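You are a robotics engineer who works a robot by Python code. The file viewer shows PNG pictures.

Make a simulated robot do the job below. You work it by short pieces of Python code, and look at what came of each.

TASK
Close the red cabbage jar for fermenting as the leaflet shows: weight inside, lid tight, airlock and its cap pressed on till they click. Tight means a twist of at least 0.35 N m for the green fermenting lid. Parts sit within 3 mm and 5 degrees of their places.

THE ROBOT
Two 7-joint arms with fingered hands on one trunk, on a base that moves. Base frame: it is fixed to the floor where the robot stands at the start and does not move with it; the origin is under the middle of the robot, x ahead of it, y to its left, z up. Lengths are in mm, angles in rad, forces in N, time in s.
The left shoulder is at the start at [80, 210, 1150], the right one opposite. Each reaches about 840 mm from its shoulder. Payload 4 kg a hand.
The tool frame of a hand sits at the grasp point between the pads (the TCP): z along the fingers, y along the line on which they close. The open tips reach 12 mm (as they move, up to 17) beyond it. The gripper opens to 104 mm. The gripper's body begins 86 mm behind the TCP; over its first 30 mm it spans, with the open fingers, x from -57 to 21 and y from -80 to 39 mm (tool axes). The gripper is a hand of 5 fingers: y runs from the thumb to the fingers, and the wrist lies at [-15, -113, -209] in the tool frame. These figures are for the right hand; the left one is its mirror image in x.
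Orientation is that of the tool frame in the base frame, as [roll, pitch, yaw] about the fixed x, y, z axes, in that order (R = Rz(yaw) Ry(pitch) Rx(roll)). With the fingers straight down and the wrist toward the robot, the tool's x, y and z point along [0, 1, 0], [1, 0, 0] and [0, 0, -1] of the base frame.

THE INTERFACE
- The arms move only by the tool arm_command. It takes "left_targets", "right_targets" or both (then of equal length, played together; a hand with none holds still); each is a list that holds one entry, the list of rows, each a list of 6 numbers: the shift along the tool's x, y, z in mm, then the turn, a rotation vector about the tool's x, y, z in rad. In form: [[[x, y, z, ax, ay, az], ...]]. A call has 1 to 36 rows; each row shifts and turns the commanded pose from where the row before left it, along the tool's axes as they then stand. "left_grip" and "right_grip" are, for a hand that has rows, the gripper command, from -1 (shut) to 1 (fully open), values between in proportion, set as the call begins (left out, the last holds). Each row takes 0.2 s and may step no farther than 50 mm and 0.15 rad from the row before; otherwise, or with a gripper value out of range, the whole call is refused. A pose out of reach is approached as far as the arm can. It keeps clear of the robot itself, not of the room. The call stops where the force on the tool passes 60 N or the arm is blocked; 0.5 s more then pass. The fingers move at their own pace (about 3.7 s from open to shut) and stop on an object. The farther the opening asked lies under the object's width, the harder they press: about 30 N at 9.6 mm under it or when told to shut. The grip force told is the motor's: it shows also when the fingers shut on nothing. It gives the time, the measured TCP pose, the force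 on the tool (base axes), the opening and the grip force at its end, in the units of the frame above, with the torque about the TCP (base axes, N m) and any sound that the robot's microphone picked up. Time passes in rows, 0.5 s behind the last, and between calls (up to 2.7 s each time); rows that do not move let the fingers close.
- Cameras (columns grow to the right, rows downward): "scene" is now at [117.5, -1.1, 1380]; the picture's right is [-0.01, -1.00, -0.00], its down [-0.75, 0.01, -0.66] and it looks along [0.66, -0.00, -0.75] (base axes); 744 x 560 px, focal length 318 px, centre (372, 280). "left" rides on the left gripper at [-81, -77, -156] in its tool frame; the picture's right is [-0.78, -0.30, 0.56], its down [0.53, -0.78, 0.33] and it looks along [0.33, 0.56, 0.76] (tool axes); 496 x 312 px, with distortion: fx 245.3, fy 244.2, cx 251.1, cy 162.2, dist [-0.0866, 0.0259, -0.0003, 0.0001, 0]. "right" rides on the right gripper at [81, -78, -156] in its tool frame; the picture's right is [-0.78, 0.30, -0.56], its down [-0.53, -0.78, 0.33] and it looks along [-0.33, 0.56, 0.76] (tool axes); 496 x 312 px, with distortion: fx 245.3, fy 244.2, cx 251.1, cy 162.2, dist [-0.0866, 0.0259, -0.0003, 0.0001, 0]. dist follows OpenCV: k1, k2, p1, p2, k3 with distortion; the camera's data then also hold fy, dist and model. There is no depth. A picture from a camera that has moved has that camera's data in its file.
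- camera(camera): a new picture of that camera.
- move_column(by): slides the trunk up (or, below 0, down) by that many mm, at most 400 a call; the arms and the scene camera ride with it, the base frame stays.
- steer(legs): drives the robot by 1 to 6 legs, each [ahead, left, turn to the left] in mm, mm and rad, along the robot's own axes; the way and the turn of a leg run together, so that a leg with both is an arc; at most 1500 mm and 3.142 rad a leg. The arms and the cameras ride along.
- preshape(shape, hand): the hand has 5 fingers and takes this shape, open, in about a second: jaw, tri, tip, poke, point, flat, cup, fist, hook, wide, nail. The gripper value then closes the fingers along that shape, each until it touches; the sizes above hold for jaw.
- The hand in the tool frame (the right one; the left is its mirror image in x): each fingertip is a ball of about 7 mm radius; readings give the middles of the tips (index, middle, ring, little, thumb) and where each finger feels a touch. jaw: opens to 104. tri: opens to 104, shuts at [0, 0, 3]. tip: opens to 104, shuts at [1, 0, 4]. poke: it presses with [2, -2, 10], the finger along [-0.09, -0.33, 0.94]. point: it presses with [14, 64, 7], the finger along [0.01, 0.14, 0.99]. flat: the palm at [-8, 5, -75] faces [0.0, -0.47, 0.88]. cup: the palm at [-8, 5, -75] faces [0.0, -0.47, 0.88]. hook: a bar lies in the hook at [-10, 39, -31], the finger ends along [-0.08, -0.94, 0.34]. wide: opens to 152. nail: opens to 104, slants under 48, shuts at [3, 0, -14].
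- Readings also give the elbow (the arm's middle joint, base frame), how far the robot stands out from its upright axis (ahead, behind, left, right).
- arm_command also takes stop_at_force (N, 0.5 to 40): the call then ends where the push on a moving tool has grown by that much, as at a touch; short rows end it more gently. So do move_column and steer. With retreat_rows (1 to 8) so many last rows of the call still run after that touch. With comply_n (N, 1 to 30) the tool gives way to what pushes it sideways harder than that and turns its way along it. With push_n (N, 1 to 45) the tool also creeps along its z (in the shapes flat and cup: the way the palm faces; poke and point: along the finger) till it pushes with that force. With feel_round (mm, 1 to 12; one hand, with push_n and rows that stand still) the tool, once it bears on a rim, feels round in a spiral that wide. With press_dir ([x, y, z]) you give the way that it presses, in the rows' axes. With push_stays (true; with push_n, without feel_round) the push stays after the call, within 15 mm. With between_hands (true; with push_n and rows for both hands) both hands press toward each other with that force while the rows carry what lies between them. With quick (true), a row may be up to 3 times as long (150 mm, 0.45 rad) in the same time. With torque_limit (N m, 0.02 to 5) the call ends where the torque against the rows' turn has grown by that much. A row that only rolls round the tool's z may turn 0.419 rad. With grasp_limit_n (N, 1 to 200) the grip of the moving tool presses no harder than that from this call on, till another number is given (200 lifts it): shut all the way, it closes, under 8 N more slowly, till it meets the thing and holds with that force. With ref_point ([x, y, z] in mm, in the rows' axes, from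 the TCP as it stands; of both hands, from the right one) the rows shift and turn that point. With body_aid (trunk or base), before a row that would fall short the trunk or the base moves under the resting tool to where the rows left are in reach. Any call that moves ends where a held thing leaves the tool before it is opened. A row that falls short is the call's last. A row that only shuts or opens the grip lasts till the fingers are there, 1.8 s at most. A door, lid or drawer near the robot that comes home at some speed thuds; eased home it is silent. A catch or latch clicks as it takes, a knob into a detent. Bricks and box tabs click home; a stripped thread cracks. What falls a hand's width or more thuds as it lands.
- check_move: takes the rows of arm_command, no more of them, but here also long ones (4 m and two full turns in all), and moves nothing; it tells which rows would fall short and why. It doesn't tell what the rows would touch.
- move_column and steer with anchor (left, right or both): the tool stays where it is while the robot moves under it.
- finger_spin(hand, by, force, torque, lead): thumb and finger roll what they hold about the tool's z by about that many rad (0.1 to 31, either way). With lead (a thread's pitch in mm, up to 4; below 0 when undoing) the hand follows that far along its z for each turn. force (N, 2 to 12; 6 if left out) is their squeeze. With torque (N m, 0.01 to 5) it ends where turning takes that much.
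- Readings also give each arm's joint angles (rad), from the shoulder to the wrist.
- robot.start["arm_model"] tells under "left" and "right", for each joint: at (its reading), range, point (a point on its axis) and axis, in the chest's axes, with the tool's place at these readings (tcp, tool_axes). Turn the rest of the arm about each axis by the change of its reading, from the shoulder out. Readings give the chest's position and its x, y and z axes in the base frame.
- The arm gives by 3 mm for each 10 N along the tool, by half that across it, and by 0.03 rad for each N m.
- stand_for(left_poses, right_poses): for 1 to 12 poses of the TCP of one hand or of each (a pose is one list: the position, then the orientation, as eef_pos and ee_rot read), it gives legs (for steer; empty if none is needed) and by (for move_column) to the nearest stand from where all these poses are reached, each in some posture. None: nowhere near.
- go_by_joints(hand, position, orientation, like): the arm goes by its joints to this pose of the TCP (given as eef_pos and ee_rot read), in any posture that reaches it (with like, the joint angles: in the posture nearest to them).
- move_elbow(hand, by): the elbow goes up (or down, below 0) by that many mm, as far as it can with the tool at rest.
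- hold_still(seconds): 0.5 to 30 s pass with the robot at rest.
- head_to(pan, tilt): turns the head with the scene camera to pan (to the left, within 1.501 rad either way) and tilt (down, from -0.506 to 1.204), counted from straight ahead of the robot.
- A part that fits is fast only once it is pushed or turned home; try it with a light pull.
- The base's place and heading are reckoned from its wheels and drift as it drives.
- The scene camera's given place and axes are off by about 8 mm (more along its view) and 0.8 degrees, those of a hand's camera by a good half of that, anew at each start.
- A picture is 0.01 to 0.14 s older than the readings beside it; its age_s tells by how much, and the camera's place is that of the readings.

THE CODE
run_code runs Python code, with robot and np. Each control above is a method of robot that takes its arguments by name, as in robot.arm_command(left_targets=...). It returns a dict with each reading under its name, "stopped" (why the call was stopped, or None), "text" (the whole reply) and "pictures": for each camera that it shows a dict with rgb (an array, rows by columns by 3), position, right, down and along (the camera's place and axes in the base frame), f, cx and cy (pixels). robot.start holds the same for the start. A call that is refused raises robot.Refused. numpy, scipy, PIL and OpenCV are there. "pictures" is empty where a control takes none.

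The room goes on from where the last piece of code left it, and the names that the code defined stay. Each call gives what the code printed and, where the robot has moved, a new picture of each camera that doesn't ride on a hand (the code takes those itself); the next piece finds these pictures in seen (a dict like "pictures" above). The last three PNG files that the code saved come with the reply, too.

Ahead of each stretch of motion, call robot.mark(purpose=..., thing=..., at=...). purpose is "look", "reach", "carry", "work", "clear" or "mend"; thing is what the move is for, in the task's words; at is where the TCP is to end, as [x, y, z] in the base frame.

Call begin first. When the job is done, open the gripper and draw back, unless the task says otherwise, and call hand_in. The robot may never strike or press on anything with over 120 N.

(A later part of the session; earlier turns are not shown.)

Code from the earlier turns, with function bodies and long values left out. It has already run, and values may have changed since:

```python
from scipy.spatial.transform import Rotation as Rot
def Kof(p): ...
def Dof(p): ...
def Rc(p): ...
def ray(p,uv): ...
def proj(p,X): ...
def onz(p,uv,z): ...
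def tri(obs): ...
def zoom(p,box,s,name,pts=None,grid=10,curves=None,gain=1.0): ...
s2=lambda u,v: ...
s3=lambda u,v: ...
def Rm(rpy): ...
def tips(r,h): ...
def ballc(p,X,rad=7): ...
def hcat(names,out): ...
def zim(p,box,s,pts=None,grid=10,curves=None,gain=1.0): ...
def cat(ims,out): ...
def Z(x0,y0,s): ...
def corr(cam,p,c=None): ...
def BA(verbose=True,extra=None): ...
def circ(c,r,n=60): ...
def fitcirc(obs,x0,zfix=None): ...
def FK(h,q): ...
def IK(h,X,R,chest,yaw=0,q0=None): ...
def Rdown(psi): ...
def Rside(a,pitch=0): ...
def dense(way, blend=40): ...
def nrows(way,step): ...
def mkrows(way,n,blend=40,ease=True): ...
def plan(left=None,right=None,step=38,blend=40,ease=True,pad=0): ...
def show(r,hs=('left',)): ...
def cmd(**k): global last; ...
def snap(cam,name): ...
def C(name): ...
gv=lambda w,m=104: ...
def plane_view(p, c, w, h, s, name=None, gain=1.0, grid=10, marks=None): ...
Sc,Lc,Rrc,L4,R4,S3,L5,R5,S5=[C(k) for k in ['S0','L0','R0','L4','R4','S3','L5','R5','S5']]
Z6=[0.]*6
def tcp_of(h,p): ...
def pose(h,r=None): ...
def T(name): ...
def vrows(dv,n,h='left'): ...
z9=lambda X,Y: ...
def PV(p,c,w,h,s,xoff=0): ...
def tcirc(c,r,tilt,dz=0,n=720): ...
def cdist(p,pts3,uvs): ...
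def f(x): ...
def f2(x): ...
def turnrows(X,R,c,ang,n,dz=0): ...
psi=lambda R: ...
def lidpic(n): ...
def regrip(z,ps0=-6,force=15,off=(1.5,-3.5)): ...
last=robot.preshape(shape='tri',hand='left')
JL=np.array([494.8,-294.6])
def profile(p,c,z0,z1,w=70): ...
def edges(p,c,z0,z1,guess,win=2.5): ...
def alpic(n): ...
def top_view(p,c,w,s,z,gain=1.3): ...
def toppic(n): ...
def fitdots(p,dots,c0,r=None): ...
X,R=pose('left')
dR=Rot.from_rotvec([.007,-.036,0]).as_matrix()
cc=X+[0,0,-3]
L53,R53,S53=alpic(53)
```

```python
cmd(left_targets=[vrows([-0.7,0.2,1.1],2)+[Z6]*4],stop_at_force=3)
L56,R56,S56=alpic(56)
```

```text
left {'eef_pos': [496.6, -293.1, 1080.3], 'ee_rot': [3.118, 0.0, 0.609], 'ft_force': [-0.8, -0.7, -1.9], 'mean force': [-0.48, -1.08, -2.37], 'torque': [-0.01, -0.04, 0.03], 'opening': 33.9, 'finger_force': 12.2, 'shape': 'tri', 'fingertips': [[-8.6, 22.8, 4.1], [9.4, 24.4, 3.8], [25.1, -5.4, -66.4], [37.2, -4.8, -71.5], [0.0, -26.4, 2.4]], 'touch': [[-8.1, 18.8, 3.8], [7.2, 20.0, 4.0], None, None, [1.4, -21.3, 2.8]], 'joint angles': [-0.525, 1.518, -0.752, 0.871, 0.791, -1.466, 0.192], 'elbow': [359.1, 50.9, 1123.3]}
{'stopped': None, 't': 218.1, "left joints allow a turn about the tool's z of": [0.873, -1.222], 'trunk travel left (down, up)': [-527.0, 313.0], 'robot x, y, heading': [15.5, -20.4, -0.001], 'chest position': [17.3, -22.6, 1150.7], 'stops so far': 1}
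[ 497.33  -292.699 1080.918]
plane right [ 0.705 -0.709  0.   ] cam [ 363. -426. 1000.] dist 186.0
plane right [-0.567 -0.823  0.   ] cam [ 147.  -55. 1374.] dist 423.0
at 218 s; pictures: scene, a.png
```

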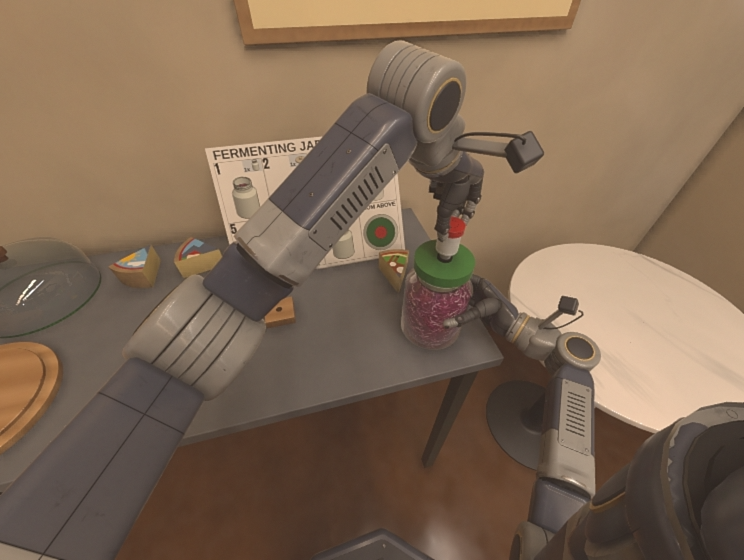

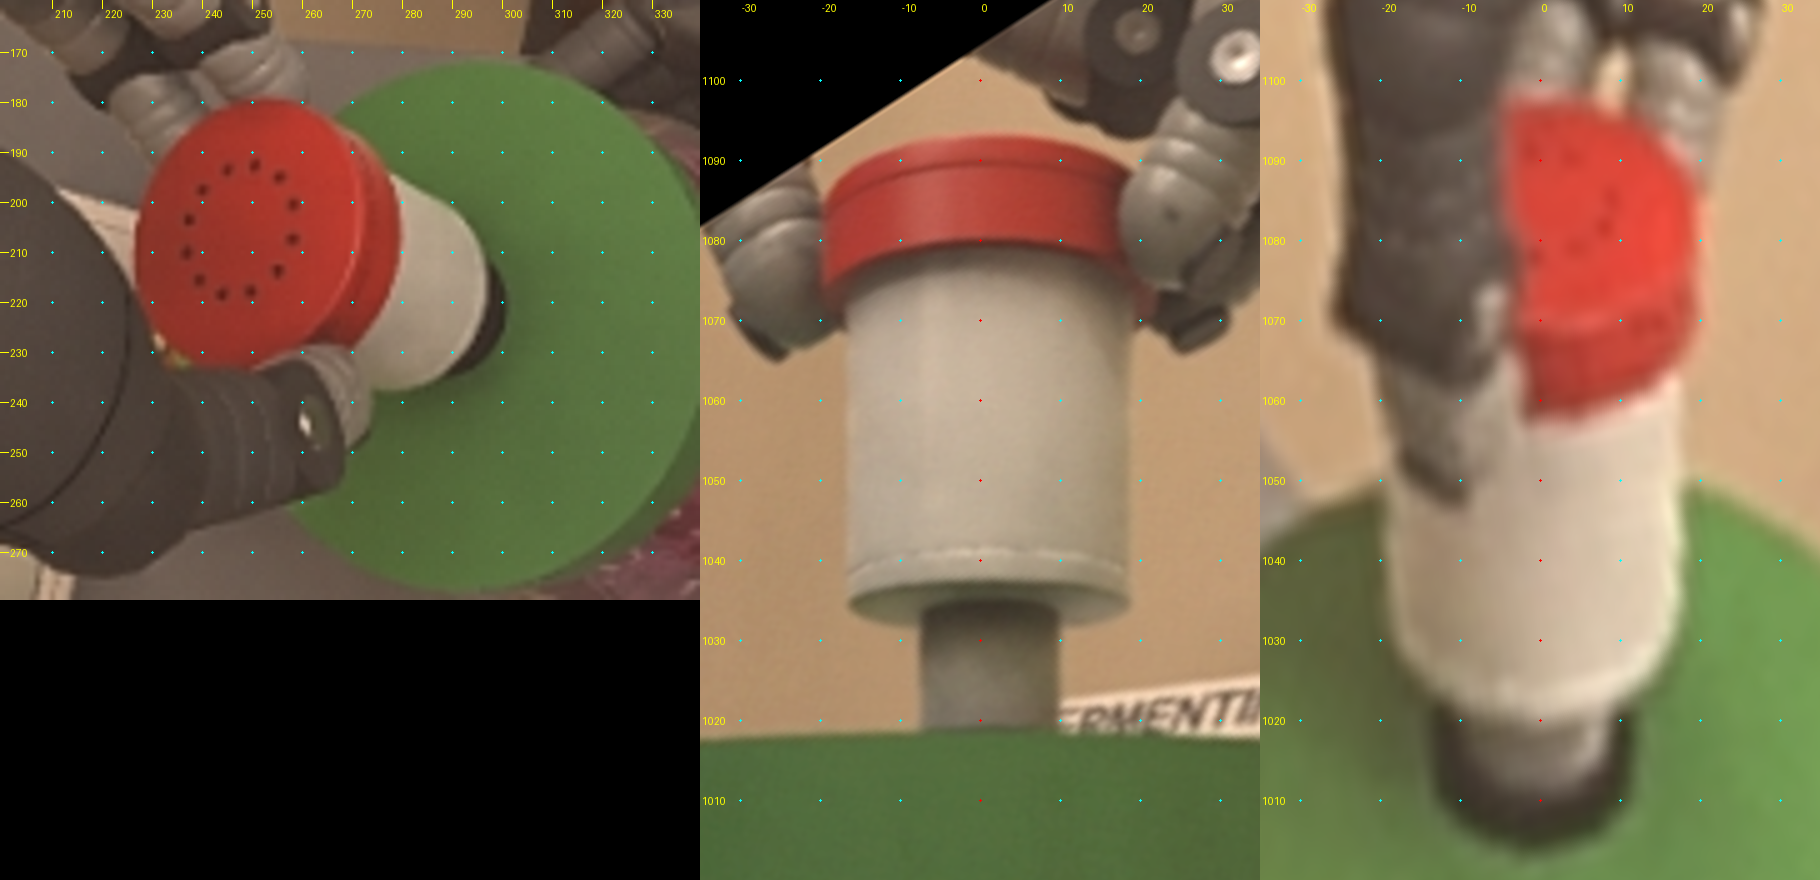

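```python
robot.mark(purpose='clear',thing='red cabbage jar',at=[450,40,1140])
cmd(left_targets=[vrows([0,0,-1.5],1)+[Z6]*4],right_targets=[[Z6]*5],left_grip=gv(66),right_grip=1)
assert last['left_opening']>55 and last['right_opening']>138 and 'heard' not in last
X,R=pose('left');Xr,Rr_=pose('right')
pl=plan(left=[(X+[0,0,60],R),((450,40,1140),Rdown(-25))],right=[(Xr-150*Rr_[:,2]+[0,0,10],Rr_)],blend=28,step=32,pad=1)
ck=robot.check_move(**pl)['text'];print(ck);assert ck.startswith('every')
cmd(**pl,left_grip=1)
R57=snap('right','R57');S57=snap('scene','S57');L57=snap('left','L57')
cat([plane_view(R57,(*JL,1010),75,95,5,gain=1.2),plane_view(S57,(*JL,1010),75,95,5,gain=1.3),plane_view(L57,(*JL,1010),75,95,5,gain=1.2)],'a.png')
print('R lid',edges(R57,JL,1000,1010,[-51,51],5),'mid',edges(R57,JL,1022,1029,[-9,9],5),'body',edges(R57,JL,1042,1048,[-18,18],5),'top',edges(R57,JL,1060,1066,[-18,18],5),'cap',edges(R57,JL,1075,1080,[-21,21],5))
cat([zim(S3,(0,120,530,420),2,grid=0),zim(S57,(0,120,530,420),2,grid=0)],'b.png')
```

```text
left {'eef_pos': [496.0, -293.1, 1079.1], 'ee_rot': [3.121, 0.002, 0.61], 'ft_force': [0.6, -0.9, 0.2], 'mean force': [-0.04, -0.13, -0.12], 'torque': [0.03, -0.02, -0.01], 'opening': 66.6, 'finger_force': 0.0, 'shape': 'tri', 'fingertips': [[-8.4, 40.0, 3.0], [8.4, 40.4, 4.5], [24.9, -7.1, -56.7], [36.4, -7.9, -62.2], [0.0, -41.6, 3.8]], 'joint angles': [-0.524, 1.515, -0.752, 0.874, 0.791, -1.466, 0.194], 'elbow': [357.8, 54.5, 1117.9]}
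right {'eef_pos': [497.8, -305.2, 917.9], 'ee_rot': [0.151, -1.56, -2.093], 'ft_force': [-0.2, 0.2, 0.0], 'mean force': [-0.44, -0.13, 0.06], 'torque': [0.02, 0.03, 0.02], 'opening': 151.7, 'finger_force': 0.1, 'shape': 'wide', 'fingertips': [[5.0, 82.1, -13.9], [-10.6, 83.0, -13.0], [-27.6, 84.4, -17.0], [-46.7, 78.1, -37.4], [0.4, -84.1, -16.1]], 'joint angles': [1.342, 0.154, -0.616, 1.541, 1.642, -1.278, 0.099], 'elbow': [90.0, -260.5, 856.4]}
{'stopped': None, 't': 219.7, "left joints allow a turn about the tool's z of": [0.873, -1.222], "right joints allow a turn about the tool's z of": [2.793, -1.571], 'trunk travel left (down, up)': [-527.0, 313.0], 'robot x, y, heading': [15.5, -20.4, -0.001], 'chest position': [17.2, -22.5, 1150.7], 'stops so far': 1}
every row is in reach
left fingertips at the last pose, as now bent (base frame): [[482.0, 14.0, 1136.0], [490.0, 29.0, 1136.0], [454.0, 65.0, 1196.0], [458.0, 76.0, 1202.0], [413.0, 57.0, 1137.0]]
right fingertips at the last pose, as now bent (base frame): [[513.0, -488.0, 931.0], [515.0, -487.0, 914.0], [514.0, -491.0, 898.0], [501.0, -508.0, 878.0], [358.0, -429.0, 924.0]]
left {'eef_pos': [450.6, 38.0, 1139.6], 'ee_rot': [3.139, 0.002, 1.13], 'ft_force': [-0.5, -0.1, -0.7], 'torque': [-0.02, 0.01, -0.02], 'opening': 98.3, 'finger_force': 0.2, 'shape': 'tri', 'fingertips': [[-8.9, 58.6, 2.5], [7.4, 59.8, 4.0], [24.4, -6.9, -55.2], [36.4, -7.9, -62.2], [-0.3, -60.0, 1.4]], 'joint angles': [0.576, 1.778, -0.93, 1.824, 1.45, -1.696, 0.81], 'elbow': [332.9, 363.0, 1201.7]}
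right {'eef_pos': [442.3, -445.6, 925.1], 'ee_rot': [0.151, -1.56, -2.093], 'ft_force': [0.4, 0.5, -0.6], 'torque': [0.0, 0.0, 0.01], 'opening': 151.7, 'finger_force': 0.1, 'shape': 'wide', 'fingertips': [[5.0, 82.1, -13.9], [-10.6, 83.0, -13.0], [-27.6, 84.4, -17.0], [-46.7, 78.1, -37.4], [0.4, -84.1, -16.1]], 'joint angles': [1.461, 0.454, -0.478, 1.213, 1.785, -1.566, 0.052], 'elbow': [98.1, -348.4, 875.3]}
{'stopped': None, 't': 223.6, "left joints allow a turn about the tool's z of": [2.094, -0.349], "right joints allow a turn about the tool's z of": [2.094, -1.047], 'trunk travel left (down, up)': [-527.0, 313.0], 'robot x, y, heading': [15.5, -20.4, -0.001], 'chest position': [16.5, -21.1, 1151.7], 'stops so far': 1}
plane right [ 0.822 -0.569  0.   ] cam [ 307. -565. 1009.] dist 329.0
plane right [-0.569 -0.822  0.   ] cam [ 146.  -54. 1374.] dist 424.0
plane right [-0.89  -0.456  0.   ] cam [ 344.   -0. 1297.] dist 331.0
R lid (0.5, array([-51.,  52.])) mid (0.4, array([-8.3,  9.1])) body (-0.1, array([-17.7,  17.5])) top (-0.0, array([-17.6,  17.6])) cap (0.35, array([-20.3,  21. ]))
at 224 s; pictures: scene
```

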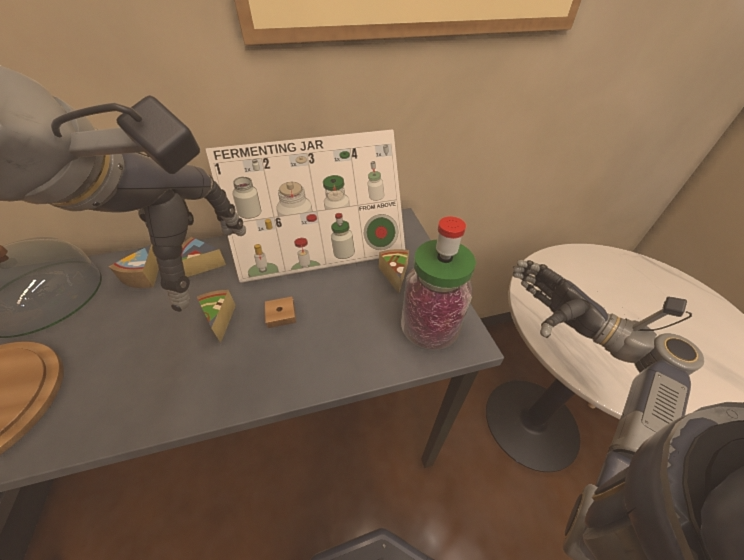

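View /workdir/runs/start0/a.png

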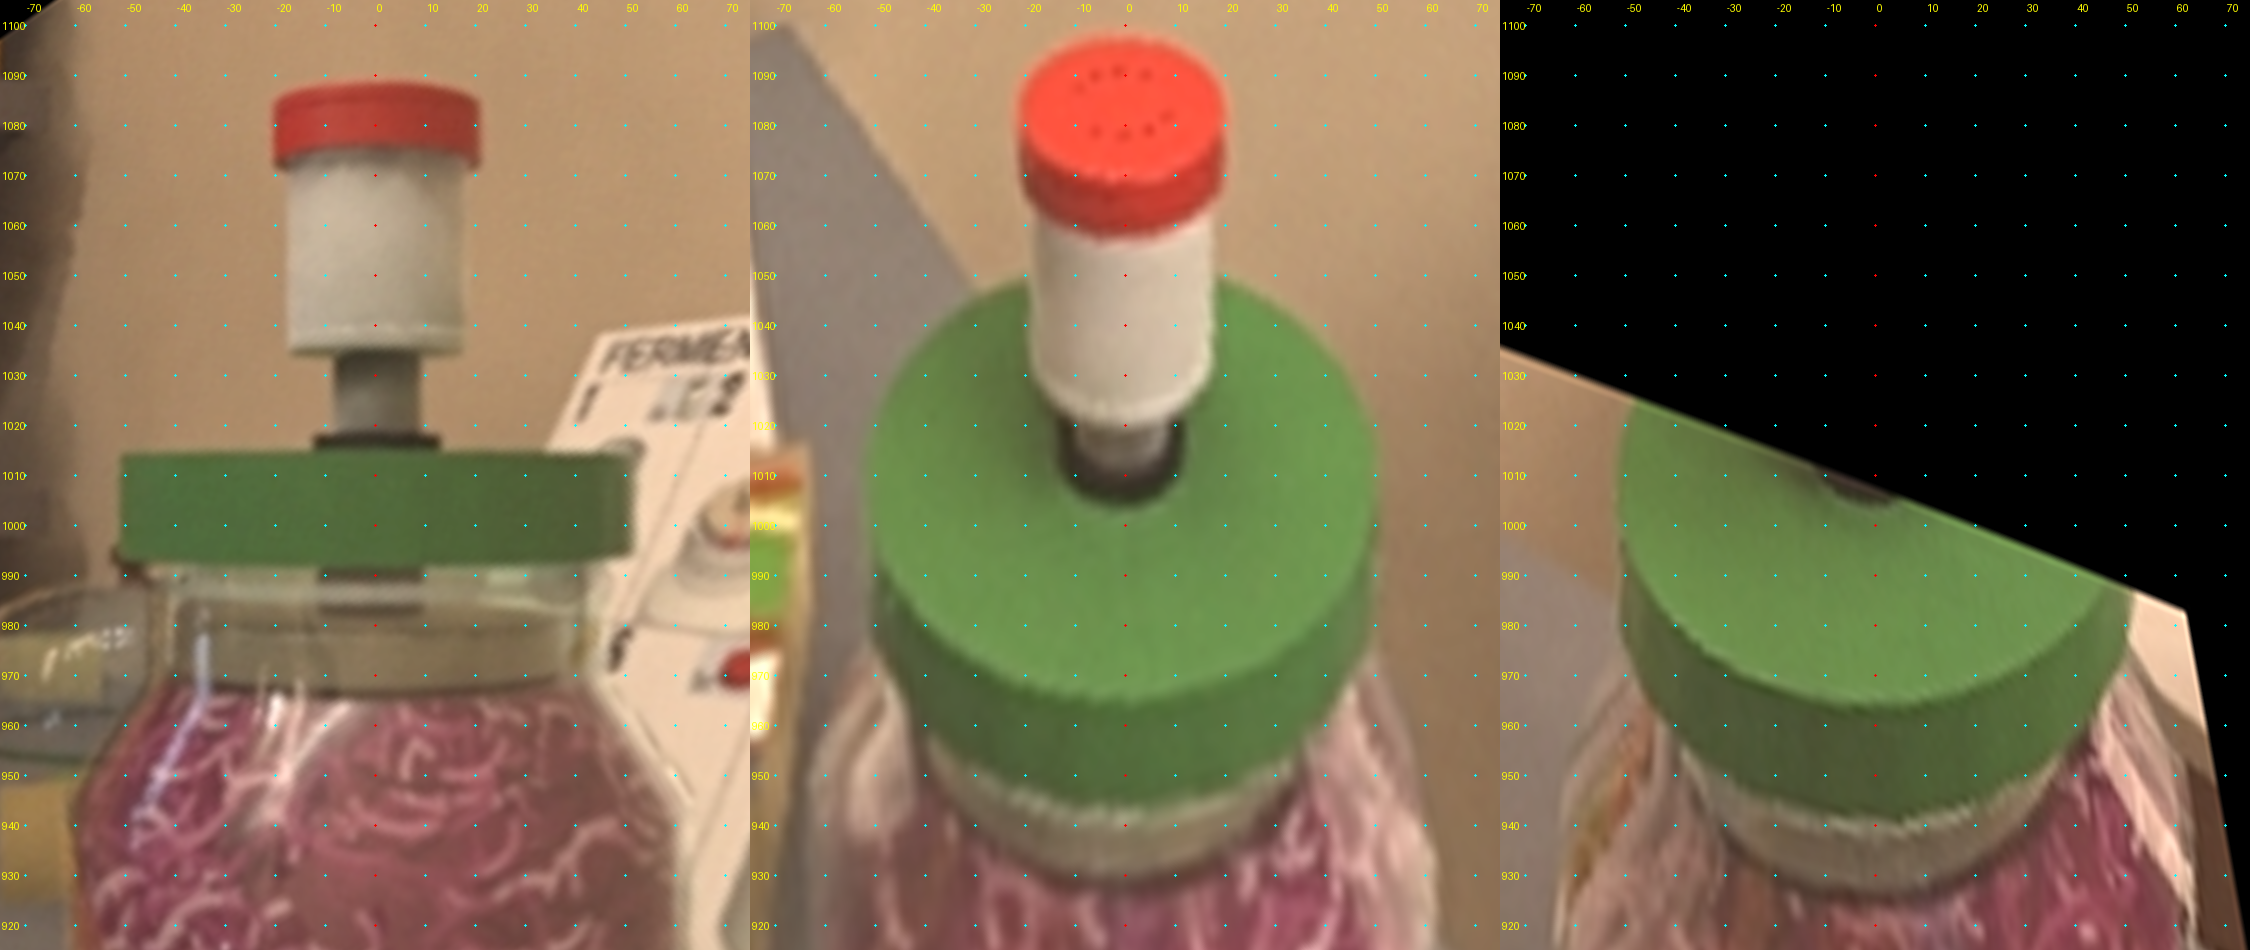

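View /workdir/runs/start0/b.png

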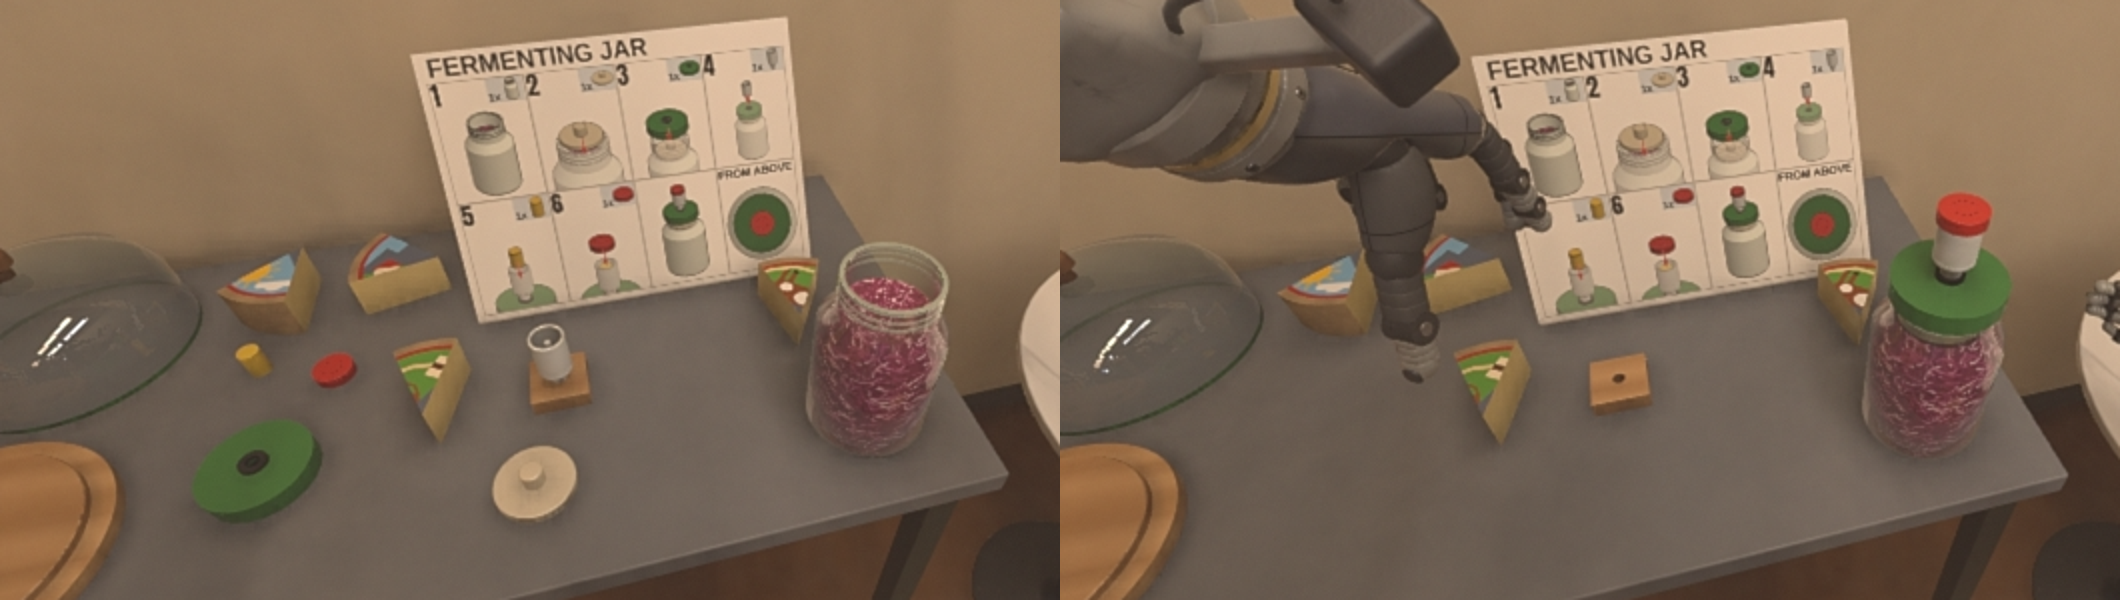

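Request:
hand_in()

```text
Handed in.
```

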